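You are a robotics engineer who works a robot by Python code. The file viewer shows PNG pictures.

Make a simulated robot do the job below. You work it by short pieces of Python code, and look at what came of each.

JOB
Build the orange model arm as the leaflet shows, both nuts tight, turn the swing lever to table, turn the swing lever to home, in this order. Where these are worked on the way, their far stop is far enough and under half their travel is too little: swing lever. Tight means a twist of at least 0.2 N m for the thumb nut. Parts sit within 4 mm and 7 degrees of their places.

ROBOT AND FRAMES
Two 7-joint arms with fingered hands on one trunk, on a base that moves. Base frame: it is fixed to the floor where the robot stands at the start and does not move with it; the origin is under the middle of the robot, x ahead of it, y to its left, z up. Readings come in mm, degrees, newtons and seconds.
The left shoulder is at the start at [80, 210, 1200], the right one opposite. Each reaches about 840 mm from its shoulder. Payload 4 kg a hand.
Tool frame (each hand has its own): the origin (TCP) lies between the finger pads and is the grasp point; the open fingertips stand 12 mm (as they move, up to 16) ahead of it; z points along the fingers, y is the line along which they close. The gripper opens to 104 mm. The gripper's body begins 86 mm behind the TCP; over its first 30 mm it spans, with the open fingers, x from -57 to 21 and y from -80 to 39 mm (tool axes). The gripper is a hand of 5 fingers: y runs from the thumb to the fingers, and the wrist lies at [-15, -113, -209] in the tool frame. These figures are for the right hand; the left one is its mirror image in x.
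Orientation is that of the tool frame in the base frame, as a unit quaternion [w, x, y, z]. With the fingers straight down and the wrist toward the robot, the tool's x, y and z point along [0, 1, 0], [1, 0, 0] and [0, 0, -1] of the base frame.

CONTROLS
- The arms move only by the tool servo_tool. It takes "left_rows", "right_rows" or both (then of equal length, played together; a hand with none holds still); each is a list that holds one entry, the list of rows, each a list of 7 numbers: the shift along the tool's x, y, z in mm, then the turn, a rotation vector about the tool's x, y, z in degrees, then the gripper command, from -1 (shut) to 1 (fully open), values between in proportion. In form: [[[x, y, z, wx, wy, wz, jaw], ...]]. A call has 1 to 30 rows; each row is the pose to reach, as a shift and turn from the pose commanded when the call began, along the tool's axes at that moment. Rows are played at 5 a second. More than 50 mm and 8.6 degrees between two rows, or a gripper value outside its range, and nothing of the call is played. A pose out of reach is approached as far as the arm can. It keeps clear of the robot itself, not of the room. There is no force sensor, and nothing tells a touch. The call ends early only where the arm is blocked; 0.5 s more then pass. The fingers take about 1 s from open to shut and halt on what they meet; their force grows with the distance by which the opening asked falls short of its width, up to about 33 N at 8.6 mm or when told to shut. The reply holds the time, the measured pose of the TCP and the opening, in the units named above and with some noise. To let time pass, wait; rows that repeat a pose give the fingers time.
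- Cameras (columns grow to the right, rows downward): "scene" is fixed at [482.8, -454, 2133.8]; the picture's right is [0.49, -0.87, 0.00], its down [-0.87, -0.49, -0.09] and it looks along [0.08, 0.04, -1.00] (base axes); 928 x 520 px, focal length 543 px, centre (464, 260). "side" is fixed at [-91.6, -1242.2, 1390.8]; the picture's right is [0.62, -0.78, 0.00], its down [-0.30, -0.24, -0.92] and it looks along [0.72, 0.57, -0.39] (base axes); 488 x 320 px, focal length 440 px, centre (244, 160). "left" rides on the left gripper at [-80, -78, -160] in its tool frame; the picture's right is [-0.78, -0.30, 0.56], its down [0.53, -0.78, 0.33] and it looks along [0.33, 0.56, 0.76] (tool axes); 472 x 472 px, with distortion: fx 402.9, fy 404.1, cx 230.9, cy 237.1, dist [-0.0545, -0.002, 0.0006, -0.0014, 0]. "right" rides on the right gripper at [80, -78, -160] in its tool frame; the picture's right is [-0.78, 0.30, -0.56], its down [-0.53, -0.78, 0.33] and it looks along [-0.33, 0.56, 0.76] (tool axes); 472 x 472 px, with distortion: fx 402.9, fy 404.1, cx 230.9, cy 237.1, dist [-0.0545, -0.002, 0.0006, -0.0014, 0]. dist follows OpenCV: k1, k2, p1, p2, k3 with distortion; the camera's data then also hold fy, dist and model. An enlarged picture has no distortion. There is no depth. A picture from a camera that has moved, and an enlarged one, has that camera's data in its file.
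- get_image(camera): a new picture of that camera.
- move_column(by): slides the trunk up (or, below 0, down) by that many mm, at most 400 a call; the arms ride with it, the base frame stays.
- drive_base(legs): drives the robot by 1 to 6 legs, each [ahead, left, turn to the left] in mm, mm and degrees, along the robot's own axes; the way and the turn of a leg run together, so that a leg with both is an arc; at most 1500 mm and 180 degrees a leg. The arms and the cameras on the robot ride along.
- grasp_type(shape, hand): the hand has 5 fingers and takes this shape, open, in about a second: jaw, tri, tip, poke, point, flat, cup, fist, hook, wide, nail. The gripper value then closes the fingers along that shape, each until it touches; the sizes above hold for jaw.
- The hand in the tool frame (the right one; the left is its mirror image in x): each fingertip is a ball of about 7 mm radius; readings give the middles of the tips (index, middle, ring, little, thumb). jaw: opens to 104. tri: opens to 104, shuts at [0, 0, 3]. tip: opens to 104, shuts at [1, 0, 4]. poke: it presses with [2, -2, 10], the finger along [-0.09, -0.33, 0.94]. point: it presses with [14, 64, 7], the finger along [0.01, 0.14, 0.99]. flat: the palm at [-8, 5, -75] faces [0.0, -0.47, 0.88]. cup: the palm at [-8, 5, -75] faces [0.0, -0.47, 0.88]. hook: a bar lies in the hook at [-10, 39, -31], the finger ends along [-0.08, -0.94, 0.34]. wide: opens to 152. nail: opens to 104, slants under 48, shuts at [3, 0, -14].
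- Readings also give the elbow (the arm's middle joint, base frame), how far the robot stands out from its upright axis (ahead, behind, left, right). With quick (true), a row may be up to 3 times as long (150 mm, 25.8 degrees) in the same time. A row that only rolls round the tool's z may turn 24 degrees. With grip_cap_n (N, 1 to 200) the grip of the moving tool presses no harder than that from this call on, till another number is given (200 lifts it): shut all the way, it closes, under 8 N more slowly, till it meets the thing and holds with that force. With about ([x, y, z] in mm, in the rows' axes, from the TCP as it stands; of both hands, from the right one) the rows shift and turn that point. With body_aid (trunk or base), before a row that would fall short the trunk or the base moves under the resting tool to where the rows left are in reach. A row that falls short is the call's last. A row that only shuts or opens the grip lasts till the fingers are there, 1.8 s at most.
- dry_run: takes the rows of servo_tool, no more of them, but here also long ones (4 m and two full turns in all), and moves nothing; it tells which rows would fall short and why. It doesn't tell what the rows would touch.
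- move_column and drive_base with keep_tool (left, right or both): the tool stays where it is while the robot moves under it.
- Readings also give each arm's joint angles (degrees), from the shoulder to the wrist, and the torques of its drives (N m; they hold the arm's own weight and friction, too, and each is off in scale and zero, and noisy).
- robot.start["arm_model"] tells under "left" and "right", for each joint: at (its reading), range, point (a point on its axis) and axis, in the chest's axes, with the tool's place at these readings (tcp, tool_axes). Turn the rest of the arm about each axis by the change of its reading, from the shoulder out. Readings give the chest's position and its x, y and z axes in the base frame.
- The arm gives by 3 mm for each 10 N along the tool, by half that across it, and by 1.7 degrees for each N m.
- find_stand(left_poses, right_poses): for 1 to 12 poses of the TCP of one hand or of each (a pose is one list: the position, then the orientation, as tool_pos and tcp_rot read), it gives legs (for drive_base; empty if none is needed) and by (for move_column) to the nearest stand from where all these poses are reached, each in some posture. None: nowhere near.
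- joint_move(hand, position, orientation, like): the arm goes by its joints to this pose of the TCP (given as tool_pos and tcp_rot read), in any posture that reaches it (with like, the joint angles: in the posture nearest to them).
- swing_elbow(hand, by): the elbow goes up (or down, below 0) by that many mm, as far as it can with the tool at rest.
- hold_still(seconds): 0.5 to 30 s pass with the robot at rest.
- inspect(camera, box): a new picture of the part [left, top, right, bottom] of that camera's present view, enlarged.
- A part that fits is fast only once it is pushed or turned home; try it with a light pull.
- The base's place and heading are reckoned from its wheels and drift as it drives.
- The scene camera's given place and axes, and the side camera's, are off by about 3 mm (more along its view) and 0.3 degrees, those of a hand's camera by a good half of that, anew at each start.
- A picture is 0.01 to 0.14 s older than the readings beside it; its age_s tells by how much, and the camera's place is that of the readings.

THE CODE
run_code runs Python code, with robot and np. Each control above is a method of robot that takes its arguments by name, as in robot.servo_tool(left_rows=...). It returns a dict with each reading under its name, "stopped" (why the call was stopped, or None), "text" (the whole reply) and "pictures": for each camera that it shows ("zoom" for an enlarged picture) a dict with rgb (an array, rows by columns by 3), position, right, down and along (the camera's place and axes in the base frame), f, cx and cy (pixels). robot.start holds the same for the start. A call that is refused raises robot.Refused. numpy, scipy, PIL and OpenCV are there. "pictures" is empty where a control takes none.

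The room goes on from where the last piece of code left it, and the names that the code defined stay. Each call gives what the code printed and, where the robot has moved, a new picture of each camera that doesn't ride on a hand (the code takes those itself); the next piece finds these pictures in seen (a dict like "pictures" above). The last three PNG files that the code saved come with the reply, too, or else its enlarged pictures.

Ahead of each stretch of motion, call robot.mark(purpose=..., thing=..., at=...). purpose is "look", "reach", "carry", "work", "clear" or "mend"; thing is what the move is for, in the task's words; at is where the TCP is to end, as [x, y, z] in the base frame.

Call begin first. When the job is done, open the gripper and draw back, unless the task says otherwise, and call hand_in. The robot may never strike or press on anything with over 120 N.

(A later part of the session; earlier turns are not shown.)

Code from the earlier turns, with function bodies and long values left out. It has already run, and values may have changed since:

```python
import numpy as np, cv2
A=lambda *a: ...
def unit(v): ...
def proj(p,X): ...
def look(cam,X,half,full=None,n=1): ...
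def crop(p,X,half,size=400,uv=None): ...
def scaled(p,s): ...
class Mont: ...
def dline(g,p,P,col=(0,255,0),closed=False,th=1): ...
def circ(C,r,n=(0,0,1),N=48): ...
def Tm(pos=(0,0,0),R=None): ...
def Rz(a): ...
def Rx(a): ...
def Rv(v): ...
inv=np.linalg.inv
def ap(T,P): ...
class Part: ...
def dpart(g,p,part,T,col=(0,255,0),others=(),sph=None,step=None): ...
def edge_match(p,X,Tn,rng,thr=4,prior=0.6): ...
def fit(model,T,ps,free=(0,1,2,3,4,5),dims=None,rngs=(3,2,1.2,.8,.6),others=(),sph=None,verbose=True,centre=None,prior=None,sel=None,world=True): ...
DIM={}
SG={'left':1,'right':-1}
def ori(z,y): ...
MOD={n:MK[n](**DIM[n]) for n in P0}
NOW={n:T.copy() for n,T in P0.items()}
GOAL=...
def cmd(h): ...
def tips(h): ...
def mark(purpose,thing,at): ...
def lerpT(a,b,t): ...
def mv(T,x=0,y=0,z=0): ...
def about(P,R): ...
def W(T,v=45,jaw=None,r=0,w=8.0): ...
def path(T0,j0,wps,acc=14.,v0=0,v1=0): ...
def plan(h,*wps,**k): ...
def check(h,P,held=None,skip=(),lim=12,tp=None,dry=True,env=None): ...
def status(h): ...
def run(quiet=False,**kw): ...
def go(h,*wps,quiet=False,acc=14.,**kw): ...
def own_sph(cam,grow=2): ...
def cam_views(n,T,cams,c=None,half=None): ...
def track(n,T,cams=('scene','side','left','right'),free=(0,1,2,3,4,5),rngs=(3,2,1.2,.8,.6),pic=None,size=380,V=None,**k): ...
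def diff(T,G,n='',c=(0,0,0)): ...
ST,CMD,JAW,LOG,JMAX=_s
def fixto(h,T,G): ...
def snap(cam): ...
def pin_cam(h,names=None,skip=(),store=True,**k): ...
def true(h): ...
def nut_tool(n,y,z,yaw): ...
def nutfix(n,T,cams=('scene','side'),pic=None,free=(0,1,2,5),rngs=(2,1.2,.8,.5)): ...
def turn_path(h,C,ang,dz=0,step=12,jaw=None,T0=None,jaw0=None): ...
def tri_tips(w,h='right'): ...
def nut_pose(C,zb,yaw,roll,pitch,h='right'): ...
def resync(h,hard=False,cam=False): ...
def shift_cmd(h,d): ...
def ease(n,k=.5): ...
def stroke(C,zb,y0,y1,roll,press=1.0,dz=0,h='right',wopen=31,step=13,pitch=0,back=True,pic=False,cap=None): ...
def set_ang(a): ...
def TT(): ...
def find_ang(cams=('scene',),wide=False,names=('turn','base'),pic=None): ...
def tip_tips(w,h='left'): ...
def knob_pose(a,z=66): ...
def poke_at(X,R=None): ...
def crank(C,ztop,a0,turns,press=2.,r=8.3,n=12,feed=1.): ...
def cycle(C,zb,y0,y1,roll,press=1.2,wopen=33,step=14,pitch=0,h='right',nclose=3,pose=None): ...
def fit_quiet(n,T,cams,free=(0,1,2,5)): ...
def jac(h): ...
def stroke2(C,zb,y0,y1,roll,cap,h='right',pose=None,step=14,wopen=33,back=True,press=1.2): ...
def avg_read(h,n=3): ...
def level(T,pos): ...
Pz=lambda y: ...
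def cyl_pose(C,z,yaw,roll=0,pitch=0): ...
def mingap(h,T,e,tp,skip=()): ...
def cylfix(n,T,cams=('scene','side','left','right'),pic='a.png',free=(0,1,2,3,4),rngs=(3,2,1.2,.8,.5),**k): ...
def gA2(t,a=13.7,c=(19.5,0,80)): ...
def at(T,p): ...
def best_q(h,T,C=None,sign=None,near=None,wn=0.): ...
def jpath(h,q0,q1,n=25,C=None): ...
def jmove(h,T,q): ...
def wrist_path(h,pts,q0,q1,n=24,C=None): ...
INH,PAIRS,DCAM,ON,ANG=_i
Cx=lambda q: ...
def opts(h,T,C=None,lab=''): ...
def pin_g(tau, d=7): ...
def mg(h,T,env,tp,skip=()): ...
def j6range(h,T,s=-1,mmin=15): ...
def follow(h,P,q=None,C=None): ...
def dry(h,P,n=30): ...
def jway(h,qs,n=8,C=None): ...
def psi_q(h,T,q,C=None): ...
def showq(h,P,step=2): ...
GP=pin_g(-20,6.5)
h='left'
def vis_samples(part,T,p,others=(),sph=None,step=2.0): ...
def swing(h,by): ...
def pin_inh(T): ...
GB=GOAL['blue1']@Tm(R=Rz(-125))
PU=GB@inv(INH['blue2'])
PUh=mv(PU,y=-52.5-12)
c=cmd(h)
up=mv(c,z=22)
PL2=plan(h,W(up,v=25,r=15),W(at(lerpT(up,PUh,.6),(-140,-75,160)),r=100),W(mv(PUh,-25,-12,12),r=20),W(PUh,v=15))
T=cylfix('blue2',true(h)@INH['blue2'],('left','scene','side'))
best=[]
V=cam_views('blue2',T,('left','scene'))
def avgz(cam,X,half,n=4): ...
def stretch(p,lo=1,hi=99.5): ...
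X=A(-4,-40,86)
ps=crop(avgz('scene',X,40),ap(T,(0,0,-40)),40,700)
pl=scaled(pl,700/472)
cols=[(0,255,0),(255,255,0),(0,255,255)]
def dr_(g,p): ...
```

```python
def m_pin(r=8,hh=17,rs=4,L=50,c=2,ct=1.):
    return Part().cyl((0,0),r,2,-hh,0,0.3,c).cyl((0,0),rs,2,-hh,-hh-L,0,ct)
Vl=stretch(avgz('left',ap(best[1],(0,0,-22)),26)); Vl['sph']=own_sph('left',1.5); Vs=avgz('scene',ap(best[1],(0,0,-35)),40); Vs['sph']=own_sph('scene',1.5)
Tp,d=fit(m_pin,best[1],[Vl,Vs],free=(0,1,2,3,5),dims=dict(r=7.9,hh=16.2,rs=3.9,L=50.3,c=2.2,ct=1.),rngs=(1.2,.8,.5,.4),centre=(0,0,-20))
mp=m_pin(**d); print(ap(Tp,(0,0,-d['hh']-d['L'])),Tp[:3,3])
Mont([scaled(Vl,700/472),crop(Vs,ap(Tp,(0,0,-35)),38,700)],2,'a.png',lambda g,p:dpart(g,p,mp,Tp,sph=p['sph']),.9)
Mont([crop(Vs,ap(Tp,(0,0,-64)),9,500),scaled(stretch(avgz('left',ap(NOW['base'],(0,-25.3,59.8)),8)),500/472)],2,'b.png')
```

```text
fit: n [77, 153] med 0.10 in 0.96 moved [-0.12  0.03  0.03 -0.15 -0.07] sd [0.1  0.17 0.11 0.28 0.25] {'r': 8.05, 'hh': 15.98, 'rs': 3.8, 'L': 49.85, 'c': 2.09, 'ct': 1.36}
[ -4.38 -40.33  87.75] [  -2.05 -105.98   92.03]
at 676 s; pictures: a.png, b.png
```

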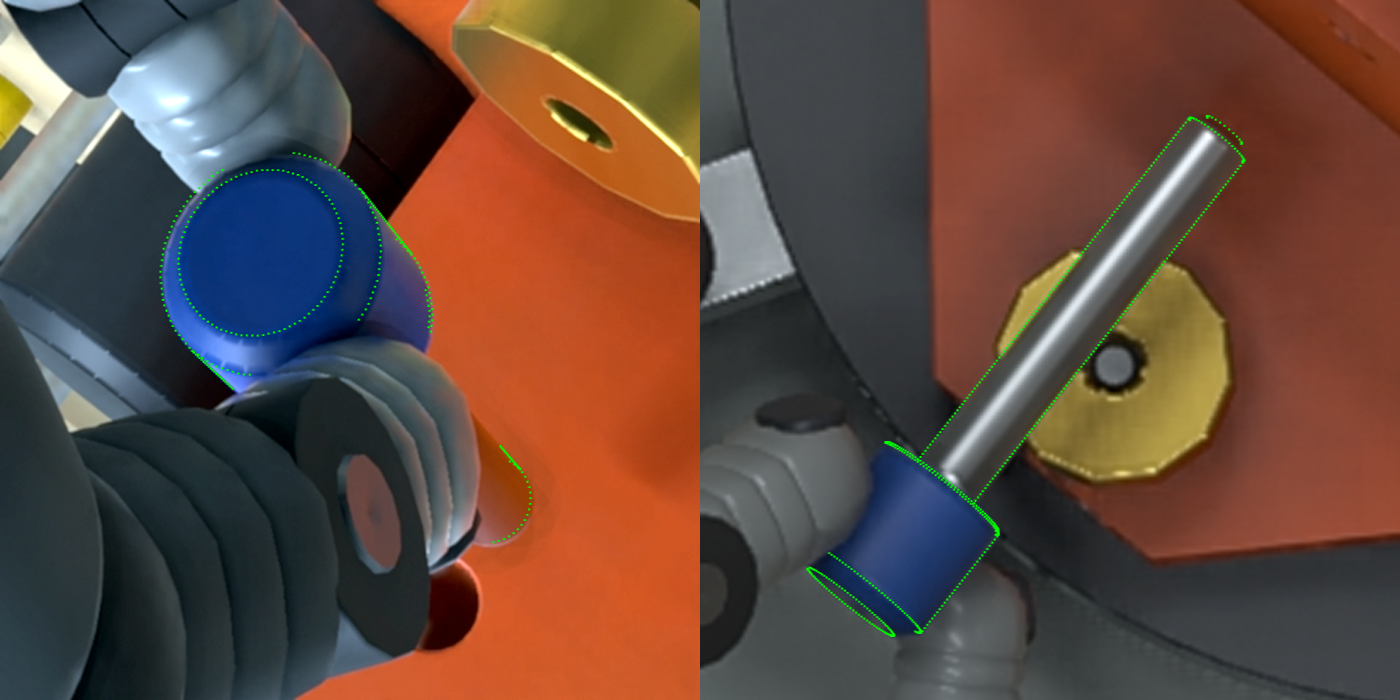

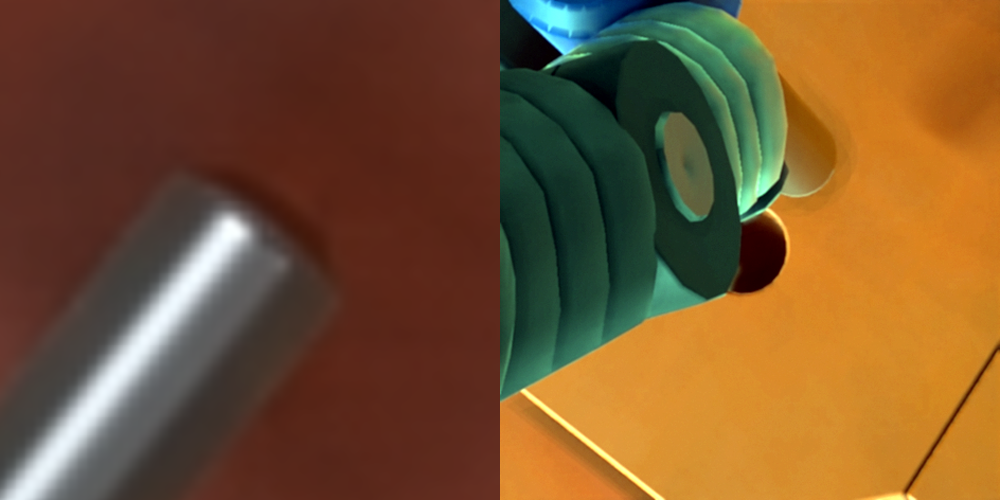

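```python
for n,L in(('blue1',50),('blue2',50),('yel1',26),('yel2',26)):
    DIM[n]=dict(r=8,hh=16,rs=3.85,L=L,c=2.1,ct=1.4); MOD[n]=m_pin(**DIM[n])
def axis_to(T,G):
    """G with the roll that T reaches by the least turn"""
    a=np.cross(T[:3,2],G[:3,2]); s=np.linalg.norm(a); R=np.eye(3) if s<1e-9 else Rv(a/s*np.degrees(np.arctan2(s,T[:3,2]@G[:3,2]))); return Tm(G[:3,3],R@T[:3,:3])
def pinfix(n,T,G,cams=('left','scene'),pic='a.png',rngs=(2,1.2,.8,.5,.4),half=38):
    V=[]; L=DIM[n]['L']+16
    for c in cams:
        p=avgz(c,ap(T,(0,0,-L/3 if c in SG else -L/2)),26 if c in SG else 40,3); p=stretch(p) if c in SG else p; p['sph']=own_sph(c,1.5); V.append(p)
    oth=[(MOD[q],NOW[q]) for q in NOW if q!=n and np.linalg.norm(NOW[q][:3,3]-T[:3,3])<300]
    T=fit(MOD[n],T,V,free=(0,1,2,3,4),rngs=rngs,centre=(0,0,-20),others=oth,world=False)
    Gi=G[:3,:3]; tip=ap(T,(0,0,-L))-ap(G,(0,0,-L)); print('  tip off',tip,'head off',T[:3,3]-G[:3,3],'togo %.1f'%(tip@G[:3,2]))
    hole=circ(ap(G,(0,0,-16)),4.1,G[:3,2])
    if pic: Mont([scaled(p,560/472) if p['cam'] in SG else crop(p,ap(T,(0,0,-L/2)),half,560) for p in V],3,pic,lambda g,p:(dpart(g,p,MOD[n],T,sph=p['sph'],others=oth),dline(g,p,hole,(255,0,255),True)),.85)
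    return T
GB=NOW['base']@Tm((0,-25.3-16,59.8),Rx(90)); print(GB[:3,3])
G=axis_to(Tp,GB)@Tm((0,0,50+4)); tgt=fixto(h,Tp,G); c=cmd(h); print(tgt[:3,3]-c[:3,3])
mark('work','blue pin',fixto(h,Tp,axis_to(Tp,GB)))
go(h,W(tgt,v=6,w=2),acc=4)
pin_cam(h,store=False)
Tp=pinfix('blue2',G,GB)
```

```text
[ -0.44 -40.8   95.8 ]
[ 1.53 11.12  4.05]
left t 677.7 at [ -1.02 -91.43  97.27] off [ 0.16 -1.   -0.08] [-0.03 -0.14 -0.08] w 14.1 q [ -1. -49. -34. 111. -70. -17. -62.]
left sees ['base', 'turn', 'foot', 'wrist', 'nut2', 'jawL', 'A2', 'motor', 'elbow'] n 2155 med 0.20 in 0.70 delta [-0.48 -0.24 -0.31 -0.08  0.05  0.01] sd [0.13 0.17 0.11 0.07 0.03 0.04]
  used [-0.45 -0.2  -0.31 -0.05  0.05  0.  ] hand shift [-0.41 -0.17 -0.08]
fit: n [77, 156] med 0.13 in 0.87 moved [-0.88 -1.08  1.12 -0.26 -0.16] sd [0.1  0.13 0.12 0.26 0.22] 
  tip off [ -0.83 -55.12   1.39] head off [ -0.48 -55.12   1.34] togo 55.1
at 678 s; pictures: scene, side, a.png
```

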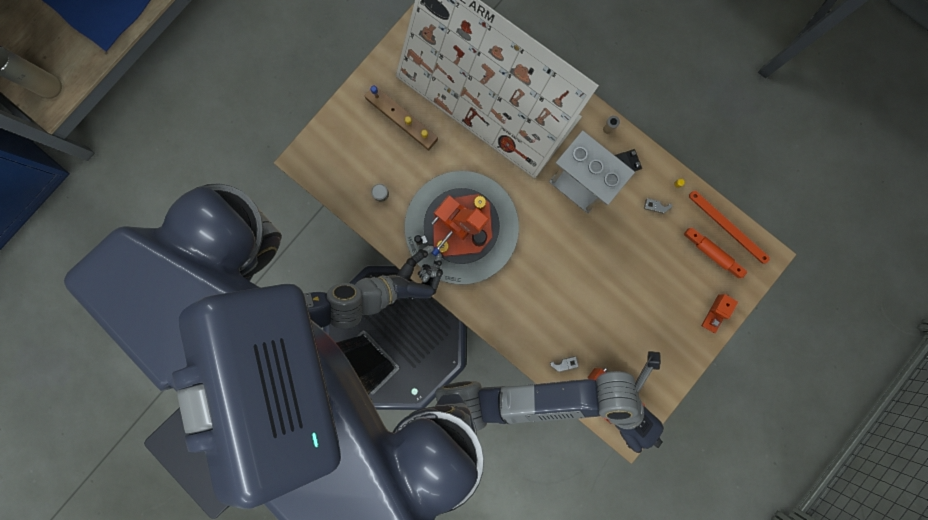

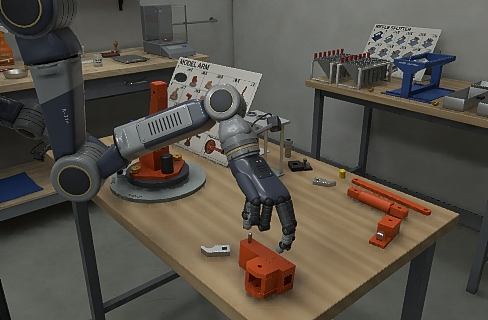

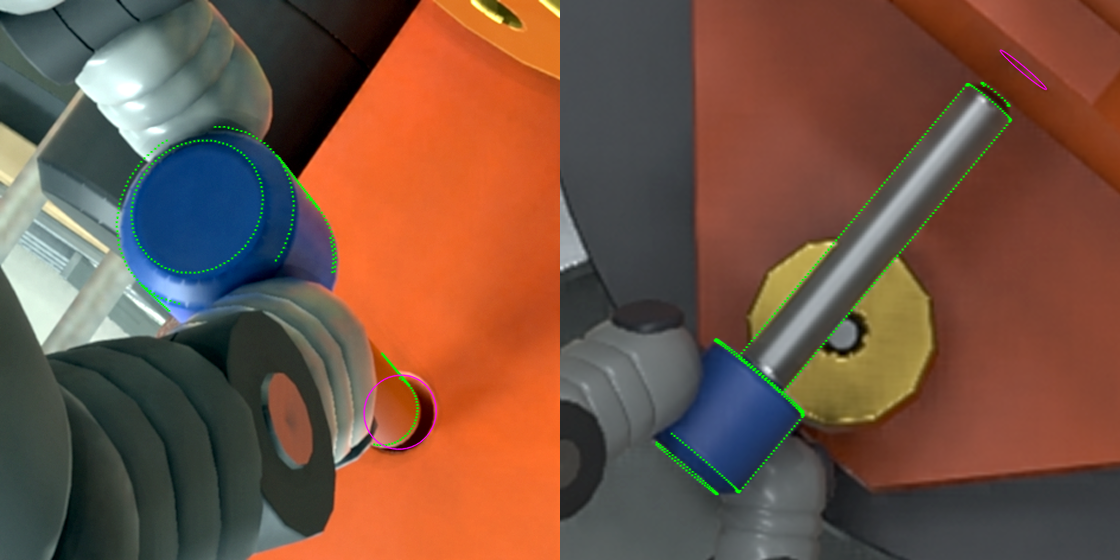

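```python
c=cmd(h); go(h,W(mv(c,.6,2.5,-1.1),v=2,r=1),W(mv(c,.6,10,-1.1),v=3),acc=3)
pin_cam(h,store=False)
Tp=pinfix('blue2',mv(Tp,.6,10,-1.1),GB); print(ST['left_joint torques'],tips(h)[[0,4]])
```

```text
left t 679.0 at [ -1.29 -81.42  96.98] off [-0.71 -0.99  0.72] [-0.03 -0.14 -0.08] w 14.0 q [ -3. -46. -33. 111. -65. -20. -65.]
left sees ['base', 'turn', 'foot', 'wrist', 'nut2', 'A2', 'motor', 'jawL'] n 2101 med 0.21 in 0.71 delta [ 0.51 -1.23  0.82 -0.11  0.01 -0.12] sd [0.12 0.2  0.11 0.09 0.04 0.04]
  used [ 0.56 -1.12  0.77 -0.04  0.02 -0.13] hand shift [ 0.38 -0.79  0.88]
fit: n [62, 118] med 0.09 in 0.91 moved [-0.64 -0.85 -0.57  1.04 -0.59] sd [0.12 0.11 0.14 0.33 0.38] 
  tip off [ -0.14 -44.56   0.44] head off [ -0.32 -44.55   1.66] togo 44.6
[-0.79, -3.83, -1.46, 6.58, -0.13, 0.92, -0.06] [[ -1.2  13.1   4.9]
 [  0.  -12.7   2.7]]
at 679 s; pictures: scene, side, a.png
```

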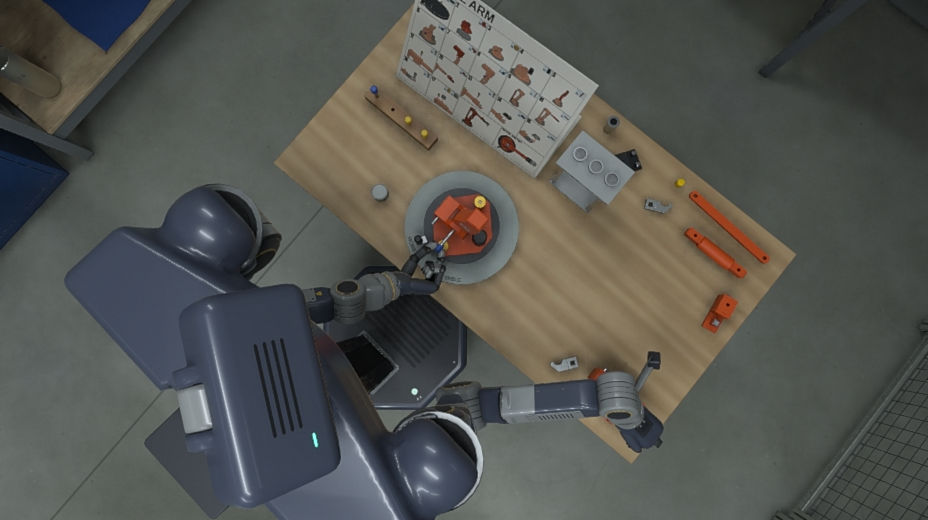

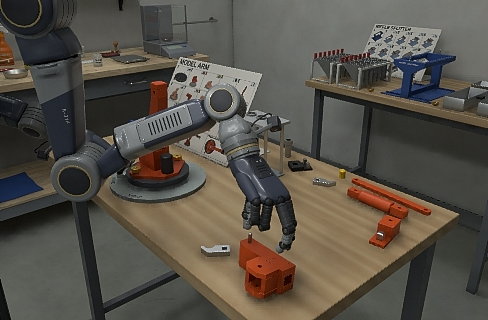

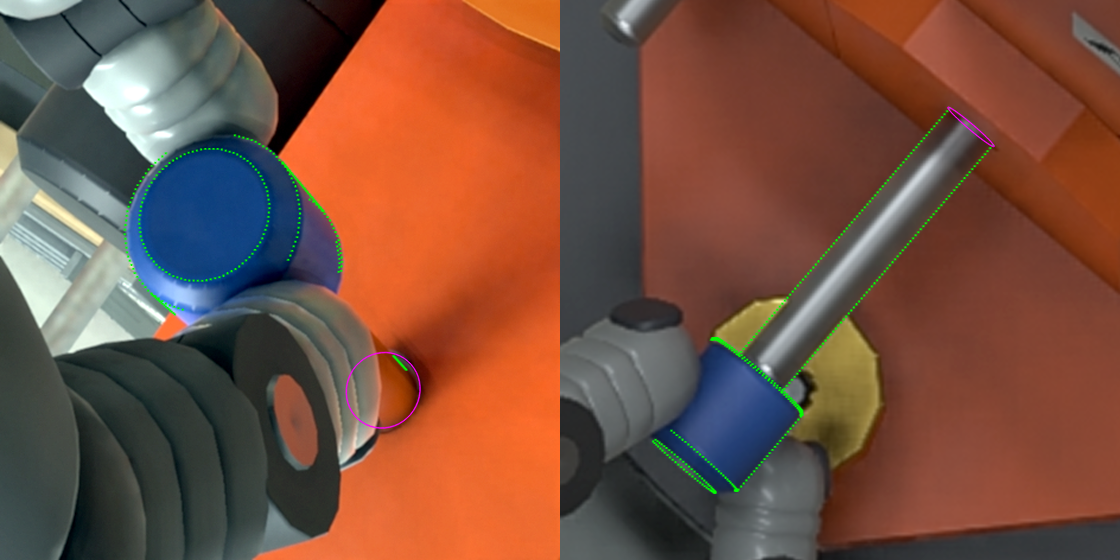

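```python
c=cmd(h); go(h,W(mv(c,.2,3,-1.2),v=3,r=1),W(mv(c,.2,14,-1.4),v=3),acc=3)
pin_cam(h,store=False)
Tp=pinfix('blue2',mv(Tp,.2,14,-1),GB); print(ST['left_joint torques'],tips(h)[[0,4]],ap(inv(true(h)),Tp[:3,3]))
```

```text
left t 680.6 at [ -1.12 -67.07  94.88] off [-0.74 -0.63  0.03] [-0.03 -0.14 -0.08] w 14.0 q [ -5. -42. -32. 110. -60. -22. -67.]
left sees ['base', 'turn', 'wrist', 'foot', 'nut2', 'A2', 'motor', 'jawL'] n 1978 med 0.20 in 0.73 delta [-1.03 -0.18  0.3  -0.17  0.02  0.01] sd [0.12 0.2  0.11 0.09 0.04 0.03]
  used [-0.96 -0.1   0.27 -0.08  0.05  0.  ] hand shift [-0.92 -0.05  0.48]
fit: n [60, 114] med 0.09 in 0.92 moved [ 0.35  0.75  0.1  -1.16  1.99] sd [0.26 0.18 0.13 0.72 1.  ] 
  tip off [  0.69 -30.68   0.54] head off [  0.16 -30.66  -0.87] togo 30.7
[-0.77, -3.24, -1.7, 6.54, -0.1, 0.83, -0.09] [[ -1.2  13.1   4.9]
 [  0.  -12.7   2.7]] [-0.6   1.79 -4.31]
at 681 s; pictures: scene, side, a.png
```

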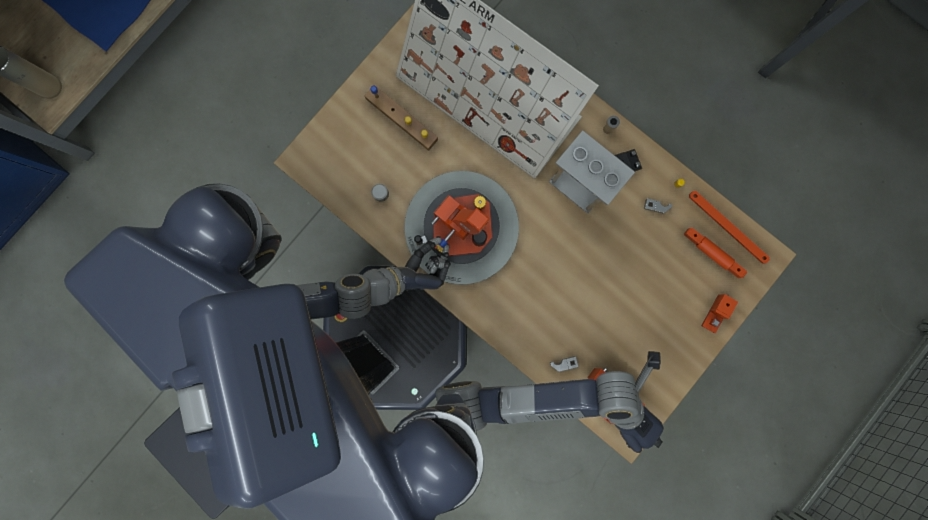

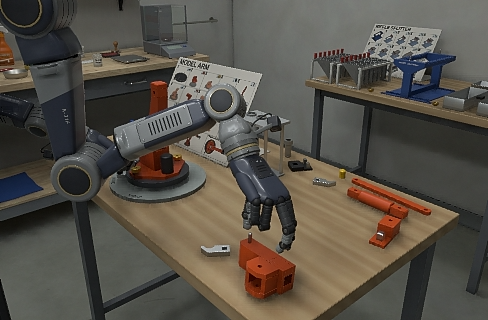

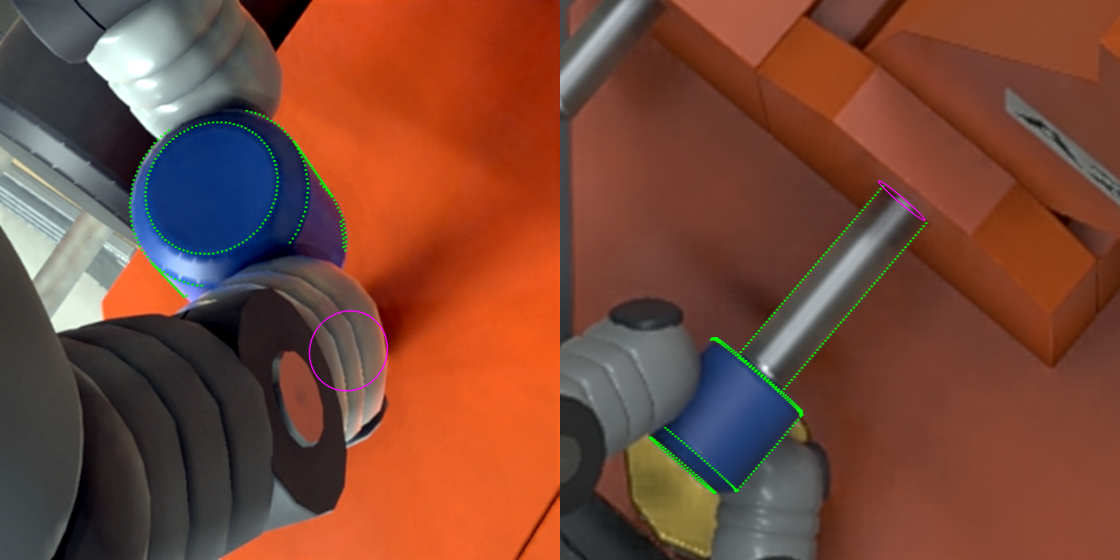

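```python
c=cmd(h); go(h,W(mv(c,0,31.5,.5),v=5),acc=3)
pin_cam(h,store=False)
Tp=pinfix('blue2',mv(Tp,0,30,0),GB); print(ST['left_joint torques'],tips(h)[[0,4]],ap(inv(true(h)),Tp[:3,3]))
```

```text
left t 682.9 at [ -0.73 -37.43  96.  ] off [-0.35 -2.5   0.64] [-0.12 -0.12 -0.06] w 14.2 q [-10. -35. -29. 110. -49. -26. -73.]
left sees ['base', 'turn', 'wrist', 'foot', 'nut2', 'A2', 'motor'] n 1856 med 0.18 in 0.74 delta [-1.53 -0.4   0.05 -0.08  0.    0.04] sd [0.13 0.16 0.12 0.1  0.04 0.02]
  used [-1.44 -0.31  0.01 -0.03  0.02  0.03] hand shift [-1.39 -0.35  0.07]
fit: n [58, 55] med 0.11 in 0.88 moved [-0.19 -0.09 -0.45  0.33 -0.56] sd [0.3  0.44 0.19 1.56 1.23] 
  tip off [ 0.68 -0.23  0.24] head off [ 0.24 -0.22 -0.44] togo 0.2
[0.35, -1.04, -1.0, 7.81, -0.39, 1.06, -0.07] [[ -1.2  13.1   4.9]
 [ -0.7 -12.4   3. ]] [-0.41  2.06 -3.2 ]
at 683 s; pictures: scene, side, a.png
```

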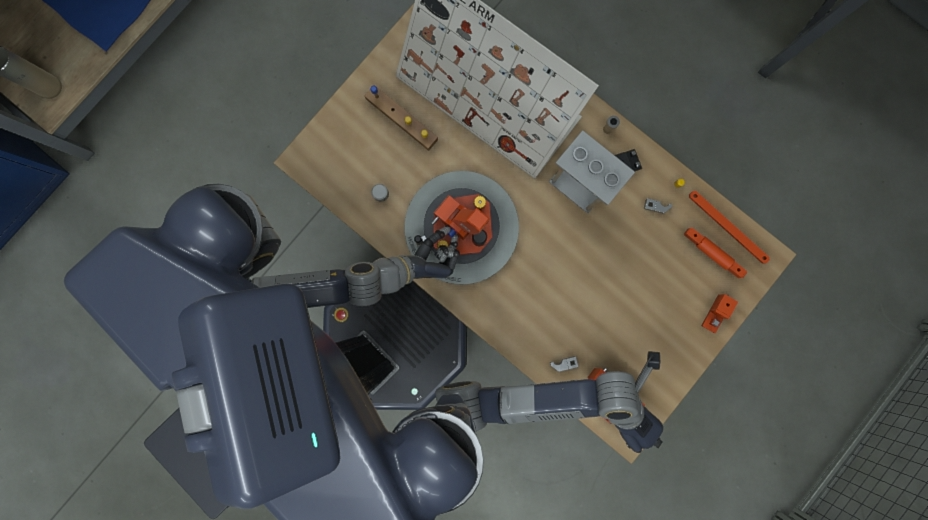

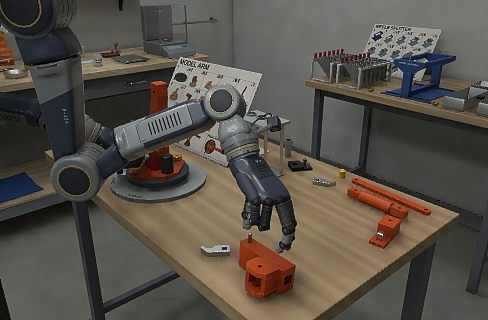

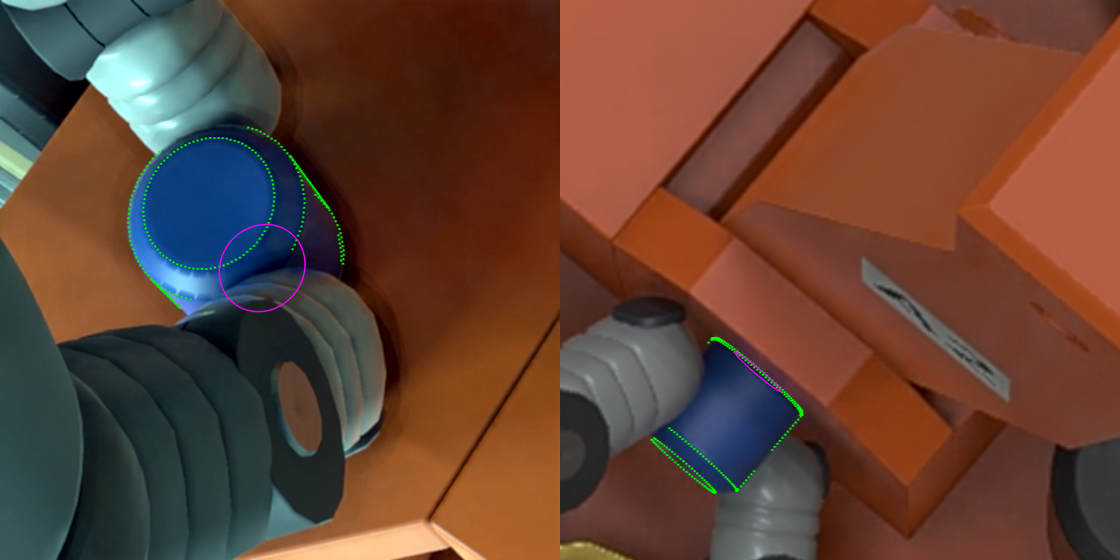

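```python
c=cmd(h); go(h,W(mv(c,0,3,0),v=2),acc=2); print(ST['left_joint torques'])
pin_cam(h,store=False); Tp=pinfix('blue2',Tp,GB,pic=None)
go(h,W(mv(c,0,-1.7-2.3,0),v=3),acc=2); print(ST['left_joint torques'])
pin_cam(h,store=False); Tp=pinfix('blue2',Tp,GB); print(tips(h)[[0,4]],ap(inv(true(h)),Tp[:3,3]))
```

```text
left t 683.8 at [  0.16 -36.16  96.2 ] off [ 0.54 -4.23  0.84] [-0.11 -0.03  0.01] w 13.2 q [-10. -35. -29. 110. -49. -27. -73.]
[0.73, 1.46, -0.67, 8.54, -0.68, 1.38, -0.15]
left sees ['base', 'turn', 'wrist', 'foot', 'nut2', 'A2', 'motor'] n 1877 med 0.17 in 0.75 delta [-0.03  0.17  0.13 -0.07 -0.01 -0.01] sd [0.13 0.16 0.11 0.1  0.04 0.02]
  used [-0.01  0.18  0.12 -0.03  0.01 -0.02] hand shift [-0.02  0.22  0.17]
fit: n [57, 53] med 0.11 in 0.89 moved [-0.15 -0.52 -0.03  0.05 -0.6 ] sd [0.3  0.49 0.16 1.63 1.15] 
  tip off [ 0.09 -0.2   0.27] head off [ 0.03 -0.19  0.18] togo 0.2
left t 684.9 at [  0.08 -40.84  94.49] off [ 0.46 -1.91 -0.86] [-0.03 -0.14 -0.08] w 11.5 q [ -9. -36. -30. 110. -51. -26. -72.]
[-0.78, -2.27, -1.48, 7.11, -0.13, 0.92, -0.07]
left sees ['base', 'turn', 'wrist', 'foot', 'nut2', 'A2', 'motor'] n 1947 med 0.18 in 0.71 delta [-0.29 -0.77  0.2  -0.16 -0.04  0.02] sd [0.13 0.18 0.11 0.1  0.04 0.03]
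  used [-0.21 -0.66  0.15 -0.06 -0.01  0.  ] hand shift [-0.21 -0.62  0.2 ]
fit: n [34, 40] med 0.16 in 0.82 moved [ 0.07  0.42 -0.25 -3.91 -1.3 ] sd [0.35 0.47 0.27 1.87 1.23] 
  tip off [-2.75 -0.05  1.04] head off [ 1.67  0.1  -0.6 ] togo 0.1
[[ -1.   12.9   3.5]
 [ -0.5 -12.8   3.4]] [1.37 0.81 0.42]
at 685 s; pictures: scene, side, a.png
```

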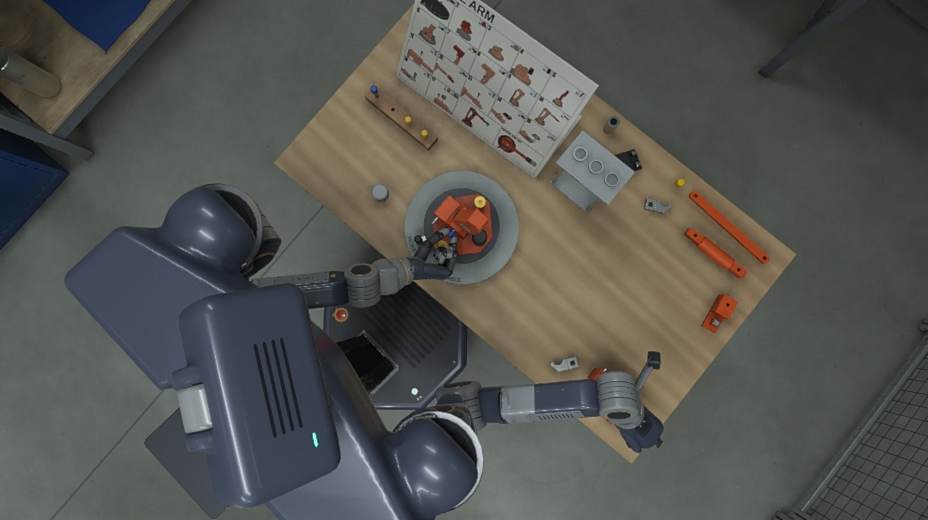

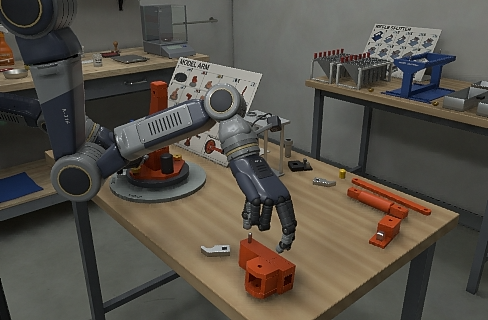

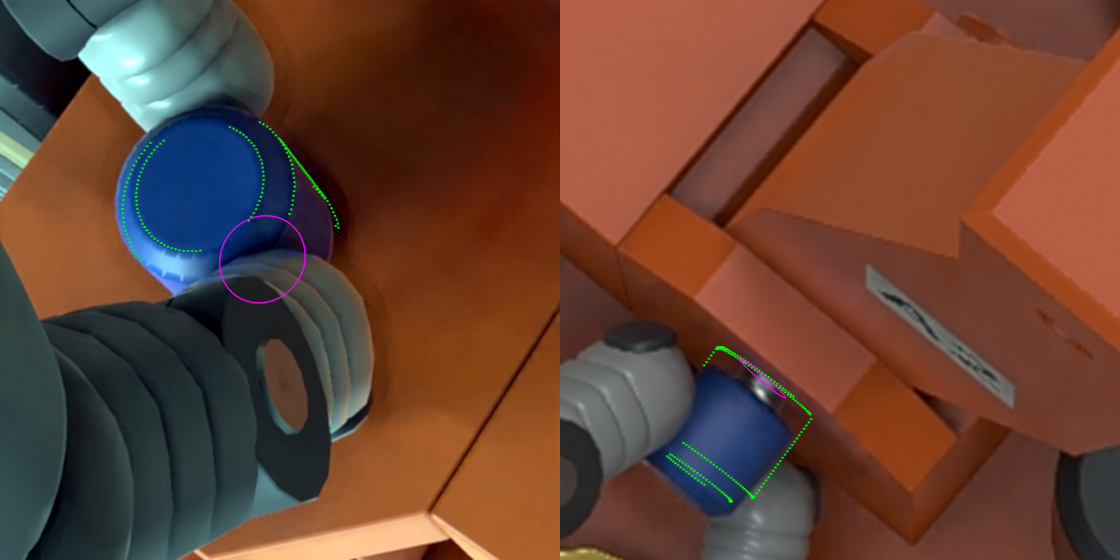

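```python
Tp=pinfix('blue2',mv(axis_to(Tp,GB),0,-4.2,0),GB); Tt=true(h); print(tips(h)[[0,4]],ap(inv(Tt),Tp[:3,3])); print('tips in pin frame',ap(inv(Tp)@Tt,tips(h)[[0,4]]))
print(LOG[-1][:1500])
```

```text
fit: n [49, 62] med 0.11 in 0.86 moved [-0.21  0.74 -1.13  0.37  0.23] sd [0.31 0.36 0.18 1.43 1.21] 
  tip off [ 1.06 -3.08 -0.32] head off [ 0.57 -3.07 -0.27] togo 3.1
[[ -1.   12.9   3.5]
 [ -0.5 -12.8   3.4]] [ 0.11 -0.21 -2.55]
tips in pin frame [[  2.25  13.29  -5.28]
 [  2.86 -12.4   -5.68]]
t: 684.9
left_tool_pos: [599.2, -339.9, 944.4]
left_tcp_rot: [-0.183, 0.747, -0.256, 0.586]
left_gripper_width: 11.5
left_shape: tip
left_fingertips: [[-1.0, 12.9, 3.5], [8.0, -2.9, -57.3], [27.0, -5.1, -63.3], [36.3, -6.1, -69.4], [-0.5, -12.8, 3.4]]
left_joint angles: [-9.0, -35.8, -29.7, 109.7, -50.7, -25.9, -71.7]
left_joint torques: [-0.78, -2.27, -1.48, 7.11, -0.13, 0.92, -0.07]
left_elbow: [235.7, -15.1, 1116.4]
right_tool_pos: [450.2, -858.6, 968.6]
right_tcp_rot: [-0.005, 0.995, -0.086, -0.054]
right_gripper_width: 76.5
right_shape: tri
right_fingertips: [[8.2, 45.0, 4.2], [-8.7, 44.8, 4.1], [-26.1, -7.7, -55.1], [-35.8, -8.0, -61.5], [-0.3, -46.3, 2.8]]
right_joint angles: [36.8, 10.1, -1.3, 101.5, 149.7, 88.8, -139.1]
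right_joint torques: [-1.07, 7.93, 0.88, 5.48, -0.79, -0.6, 0.14]
right_elbow: [306.3, -532.5, 1052.6]
left joints allow a turn about the tool's z of: [90.0, -40.0]
trunk travel left (down, up): [-725.0, 115.0]
robot x, y, heading: [270.7, -285.5, -15.8]
stands out: [379.0, 270.0, 315.0, 575.0]
chest position: [269.5, -285.1, 1348.8]
chest axes: [[0.9611, -0.2761, -0.0008], [0.2761, 0.9611, 0.0007], [0.0005, -0.0009, 1.0]]
at 685 s; pictures: a.png
```

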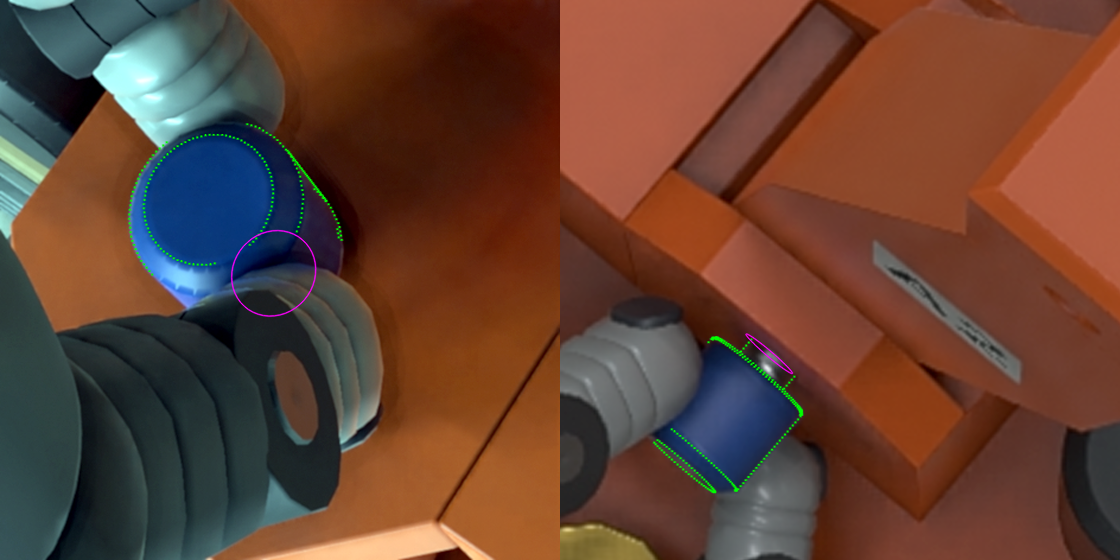

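```python
c=cmd(h); yseat=c[1,3]+3.1
P=plan(h,W(mv(c,0,-7,0.3),v=5),acc=4); P+=path(P[-1][0],0,[W(mv(c,0,2.5,0.3),v=5,r=1),W(mv(c,0,3.1+9,0.3),v=2.5)],acc=4)
run(left=P,grip_cap_n=22); print(ST['left_joint torques'])
pin_cam(h,store=False); Tp=pinfix('blue2',axis_to(Tp,GB),GB); Tt=true(h); print('tips in pin frame',ap(inv(Tp)@Tt,tips(h)[[0,4]]))
```

```text
left t 687.4 at [ -0.28 -35.42  96.3 ] off [ 0.1  -8.59  0.65] [-0.14 -0.13  0.12] w 11.5 q [-10. -34. -29. 110. -48. -27. -73.]
[1.19, 4.37, 1.03, 8.76, -0.82, 1.82, -0.35]
left sees ['base', 'turn', 'wrist', 'foot', 'nut2', 'A2', 'motor'] n 1871 med 0.17 in 0.75 delta [-1.45  0.54  0.2  -0.04  0.05  0.03] sd [0.13 0.16 0.12 0.1  0.04 0.02]
  used [-1.39  0.56  0.19 -0.    0.06  0.03] hand shift [-1.32  0.51  0.29]
fit: n [46, 50] med 0.11 in 0.88 moved [-0.44 -0.25  0.12 -1.61 -0.26] sd [0.37 0.67 0.22 2.39 1.33] 
  tip off [-1.08 -0.13  1.12] head off [ 0.57 -0.11  0.24] togo 0.1
tips in pin frame [[  2.96  10.31  -9.44]
 [  2.97 -11.49  -8.11]]
at 687 s; pictures: scene, side, a.png
```

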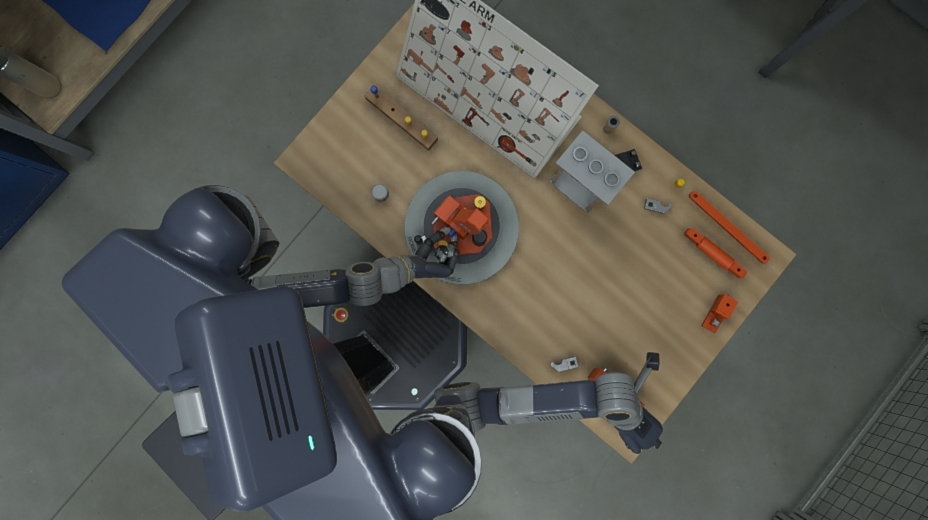

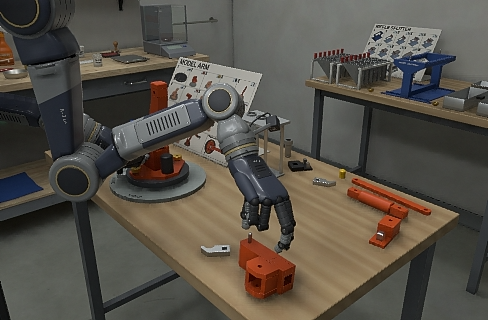

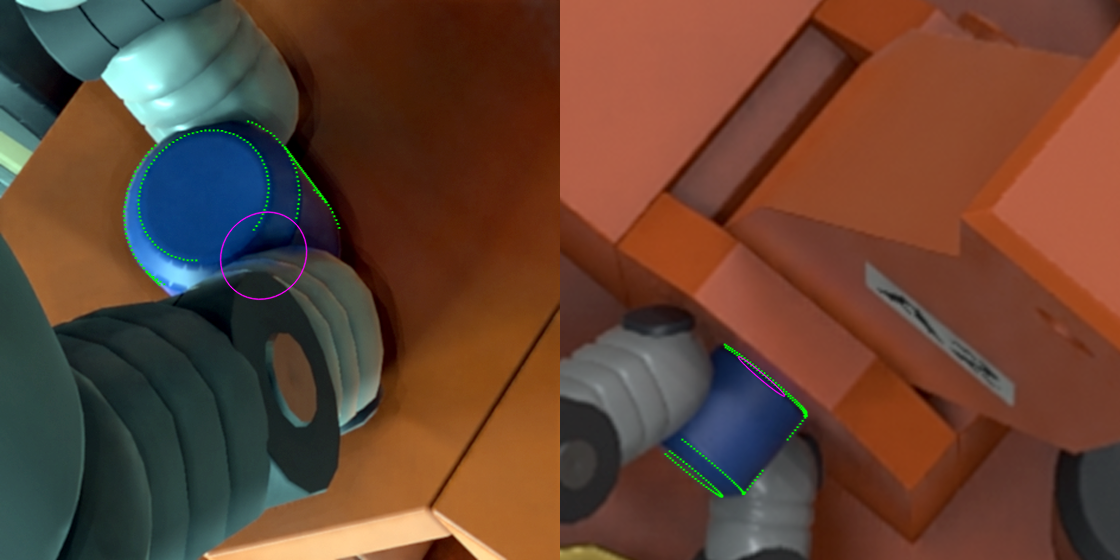

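```python
def gapfit(n,G,cams=('scene',),pic=None,tries=(0,1.5,3)):
    V=[]
    for cname in cams:
        p=avgz(cname,ap(G,(0,0,-8)),40 if cname not in SG else 22,3); p['sph']=own_sph(cname,1.5); V.append(p)
    oth=[(MOD[q],NOW[q]) for q in NOW if q!=n and np.linalg.norm(NOW[q][:3,3]-G[:3,3])<300]; sc=[]
    for t in np.arange(-1,7,.1):
        T=G@Tm((0,0,t)); s=0
        for p in V:
            xs,ts,cn,ok=vis_samples(MOD[n],T,p,oth,None,1.); ok&=np.abs(ts[:,2])<.5; X=ap(T,xs[ok])
            if len(X): uv,n_,w,mm=edge_match(p,X,ts[ok]@T[:3,:3].T,.6); s+=np.sum(w*np.exp(-(np.linalg.norm(uv-proj(p,X),axis=1)*mm/.25)**2))
        sc.append((s,t))
    t=max(sc)[1]; print('  gap %.1f'%t); return t,V
c=cmd(h); ims=[]
for d in(6.5,8,9.3):
    go(h,W(mv(c,0,-d,0),v=3),acc=2); print(ST['left_joint torques']); t,V=gapfit('blue2',GB); ims.append(crop(V[0],ap(GB,(0,0,-10)),18,400))
    if t>.8: break
Mont(ims,3,'a.png',gamma=.8)
```

```text
left t 688.4 at [ -0.15 -35.6   96.1 ] off [ 0.24 -2.27  0.45] [-0.06 -0.07 -0.17] w 11.4 q [-10. -35. -29. 110. -49. -27. -72.]
[0.74, -0.41, -0.25, 7.52, -0.52, 1.39, -0.07]
  gap 0.1
left t 688.9 at [ -0.25 -35.62  96.1 ] off [ 0.14 -0.79  0.45] [-0.14  0.03 -0.08] w 11.4 q [-10. -35. -29. 110. -49. -27. -72.]
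[0.16, -0.92, -1.14, 8.03, -0.53, 1.33, -0.09]
  gap 0.2
left t 689.8 at [ -0.69 -36.51  96.2 ] off [-0.31 -0.38  0.54] [ 0.03 -0.1  -0.11] w 11.9 q [-10. -35. -29. 110. -49. -27. -72.]
[-0.98, -1.35, -1.13, 7.81, -0.18, 0.85, -0.04]
  gap 0.2
at 690 s; pictures: scene, side, a.png
```

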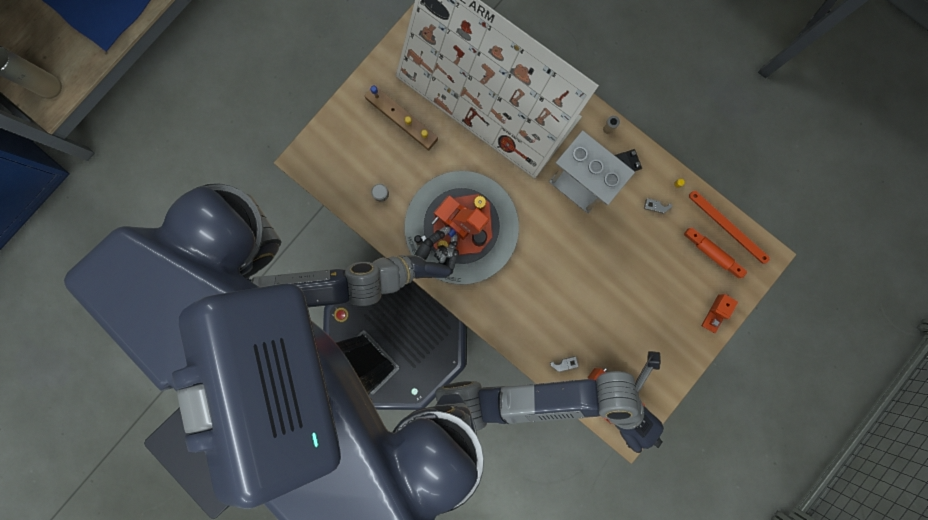

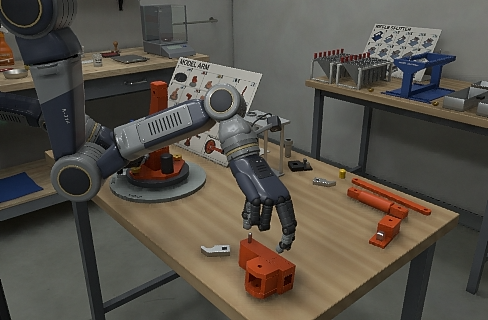

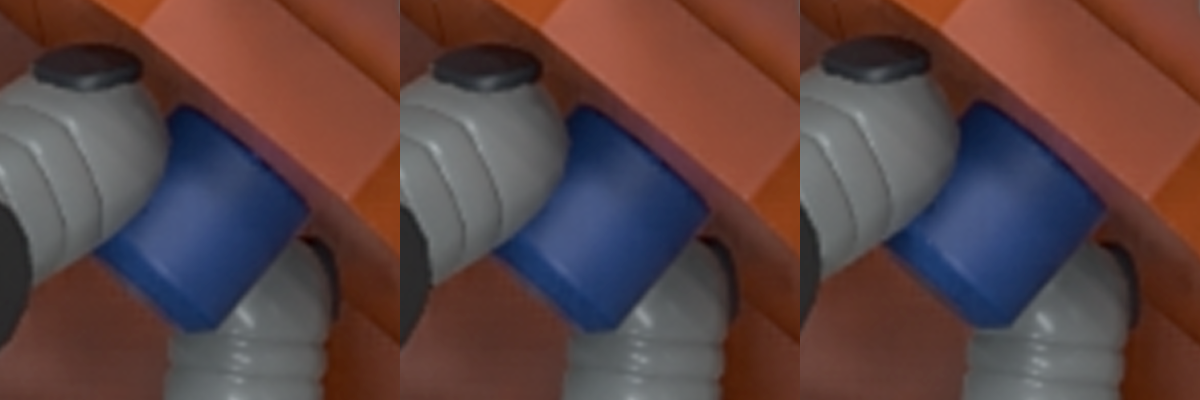

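```python
ims=[]
for d in(10.5,11.7):
    go(h,W(mv(c,0,-d,0),v=3),acc=2); print(ST['left_joint torques']); t,V=gapfit('blue2',GB); ims.append(crop(V[0],ap(GB,(0,0,-10)),18,400))
    if t>.8: break
Mont(ims,3,'a.png',gamma=.8)
```

```text
left t 690.4 at [ -0.82 -38.06  96.4 ] off [-0.44 -0.73  0.74] [-0.12 -0.12 -0.06] w 11.3 q [-10. -35. -29. 110. -50. -26. -72.]
[-0.09, -1.71, -1.77, 7.07, -0.33, 0.94, 0.0]
  gap 0.8
left t 690.9 at [ -0.73 -38.04  96.4 ] off [-0.34  0.49  0.74] [-0.12 -0.12 -0.06] w 11.3 q [-10. -35. -29. 110. -50. -26. -72.]
[-0.68, -1.95, -1.27, 7.65, -0.27, 1.06, -0.02]
  gap 1.1
at 691 s; pictures: scene, side, a.png
```

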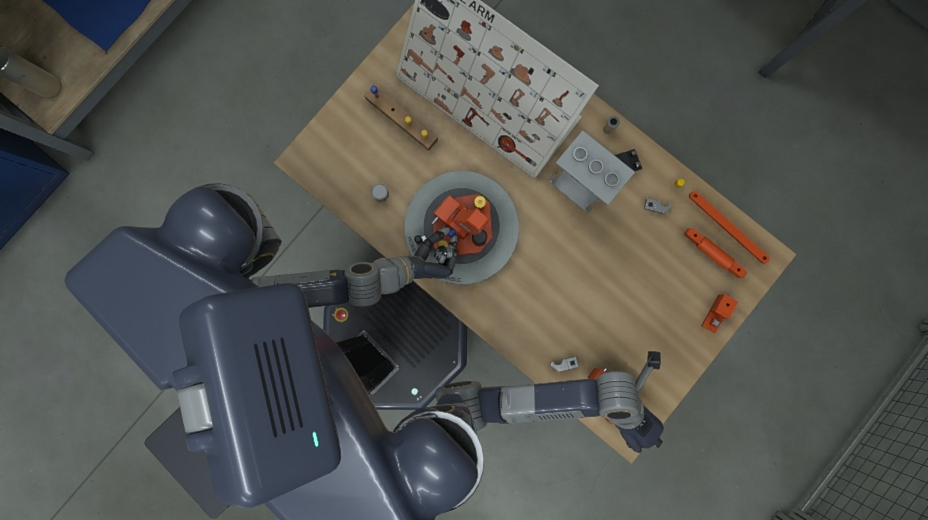

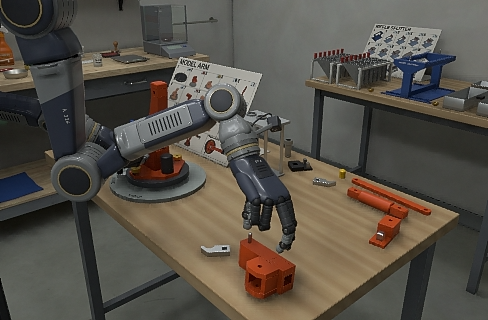

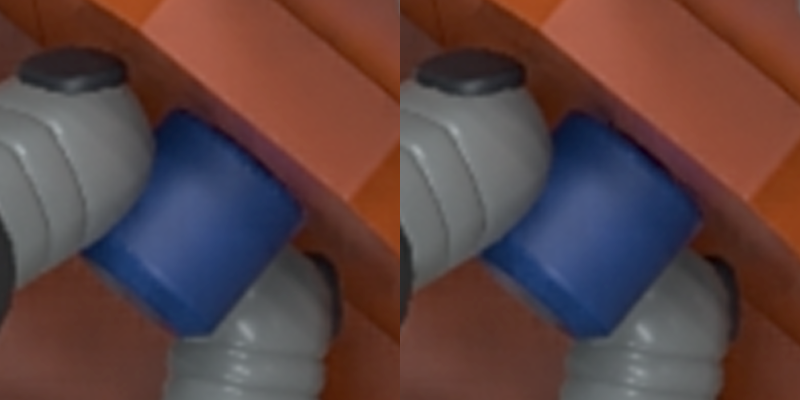

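```python
pin_cam(h,store=False); Tp=pinfix('blue2',axis_to(Tp,GB)@Tm((0,0,1)),GB,pic=None); Tp=axis_to(Tp,GB)@Tm((0,0,1.1)); Tt=true(h); tp_=ap(inv(Tp)@Tt,tips(h)[[0,4]]).mean(0); print(tp_)
d=Tp[:3,:3]@(A(0,0,-5.0)-tp_*A(.8,0,1)); print(d)
c=cmd(h); c2=mv(c,*d)
run(True,left=[(c,22),(c,22),(lerpT(c,c2,.6),22),(c2,22),(c2,12),(c2,0),(c2,0)],grip_cap_n=30)
pin_cam(h,store=False); t,V=gapfit('blue2',GB); Tp=pinfix('blue2',axis_to(Tp,GB)@Tm((0,0,t)),GB); Tt=true(h); print('tips in pin frame',ap(inv(Tp)@Tt,tips(h)[[0,4]]),ST['left_gripper_width'])
```

```text
left sees ['base', 'turn', 'wrist', 'foot', 'nut2', 'A2', 'motor'] n 1914 med 0.18 in 0.72 delta [ 0.03  0.09 -0.24 -0.14 -0.06 -0.  ] sd [0.13 0.17 0.11 0.1  0.04 0.02]
  used [ 0.05  0.1  -0.24 -0.07 -0.04 -0.01] hand shift [ 0.03  0.15 -0.22]
fit: n [42, 53] med 0.11 in 0.91 moved [-0.93 -0.16  0.35  0.43 -1.13] sd [0.33 0.44 0.2  1.72 1.24] 
  tip off [ 0.15 -1.36 -0.1 ] head off [ 0.56 -1.35  1.24] togo 1.4
[ 2.06 -0.39 -6.58]
[ 1.   -1.59  1.31]
left sees ['base', 'turn', 'wrist', 'foot', 'nut2', 'A2', 'motor'] n 1941 med 0.18 in 0.73 delta [-0.17  1.19 -0.58 -0.1  -0.01 -0.02] sd [0.13 0.17 0.11 0.09 0.04 0.02]
  used [-0.19  1.1  -0.53 -0.06  0.01 -0.01] hand shift [-0.19  1.15 -0.44]
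  gap 1.5
fit: n [49, 43] med 0.11 in 0.84 moved [-0.59 -0.65  0.05  0.19 -0.33] sd [0.31 0.54 0.19 1.93 1.24] 
  tip off [-0.2  -1.55  0.56] head off [-0.15 -1.55  1.  ] togo 1.6
tips in pin frame [[ -0.67  12.05  -5.95]
 [ -2.66 -11.77  -5.71]] 10.5
at 694 s; pictures: scene, side, a.png
```

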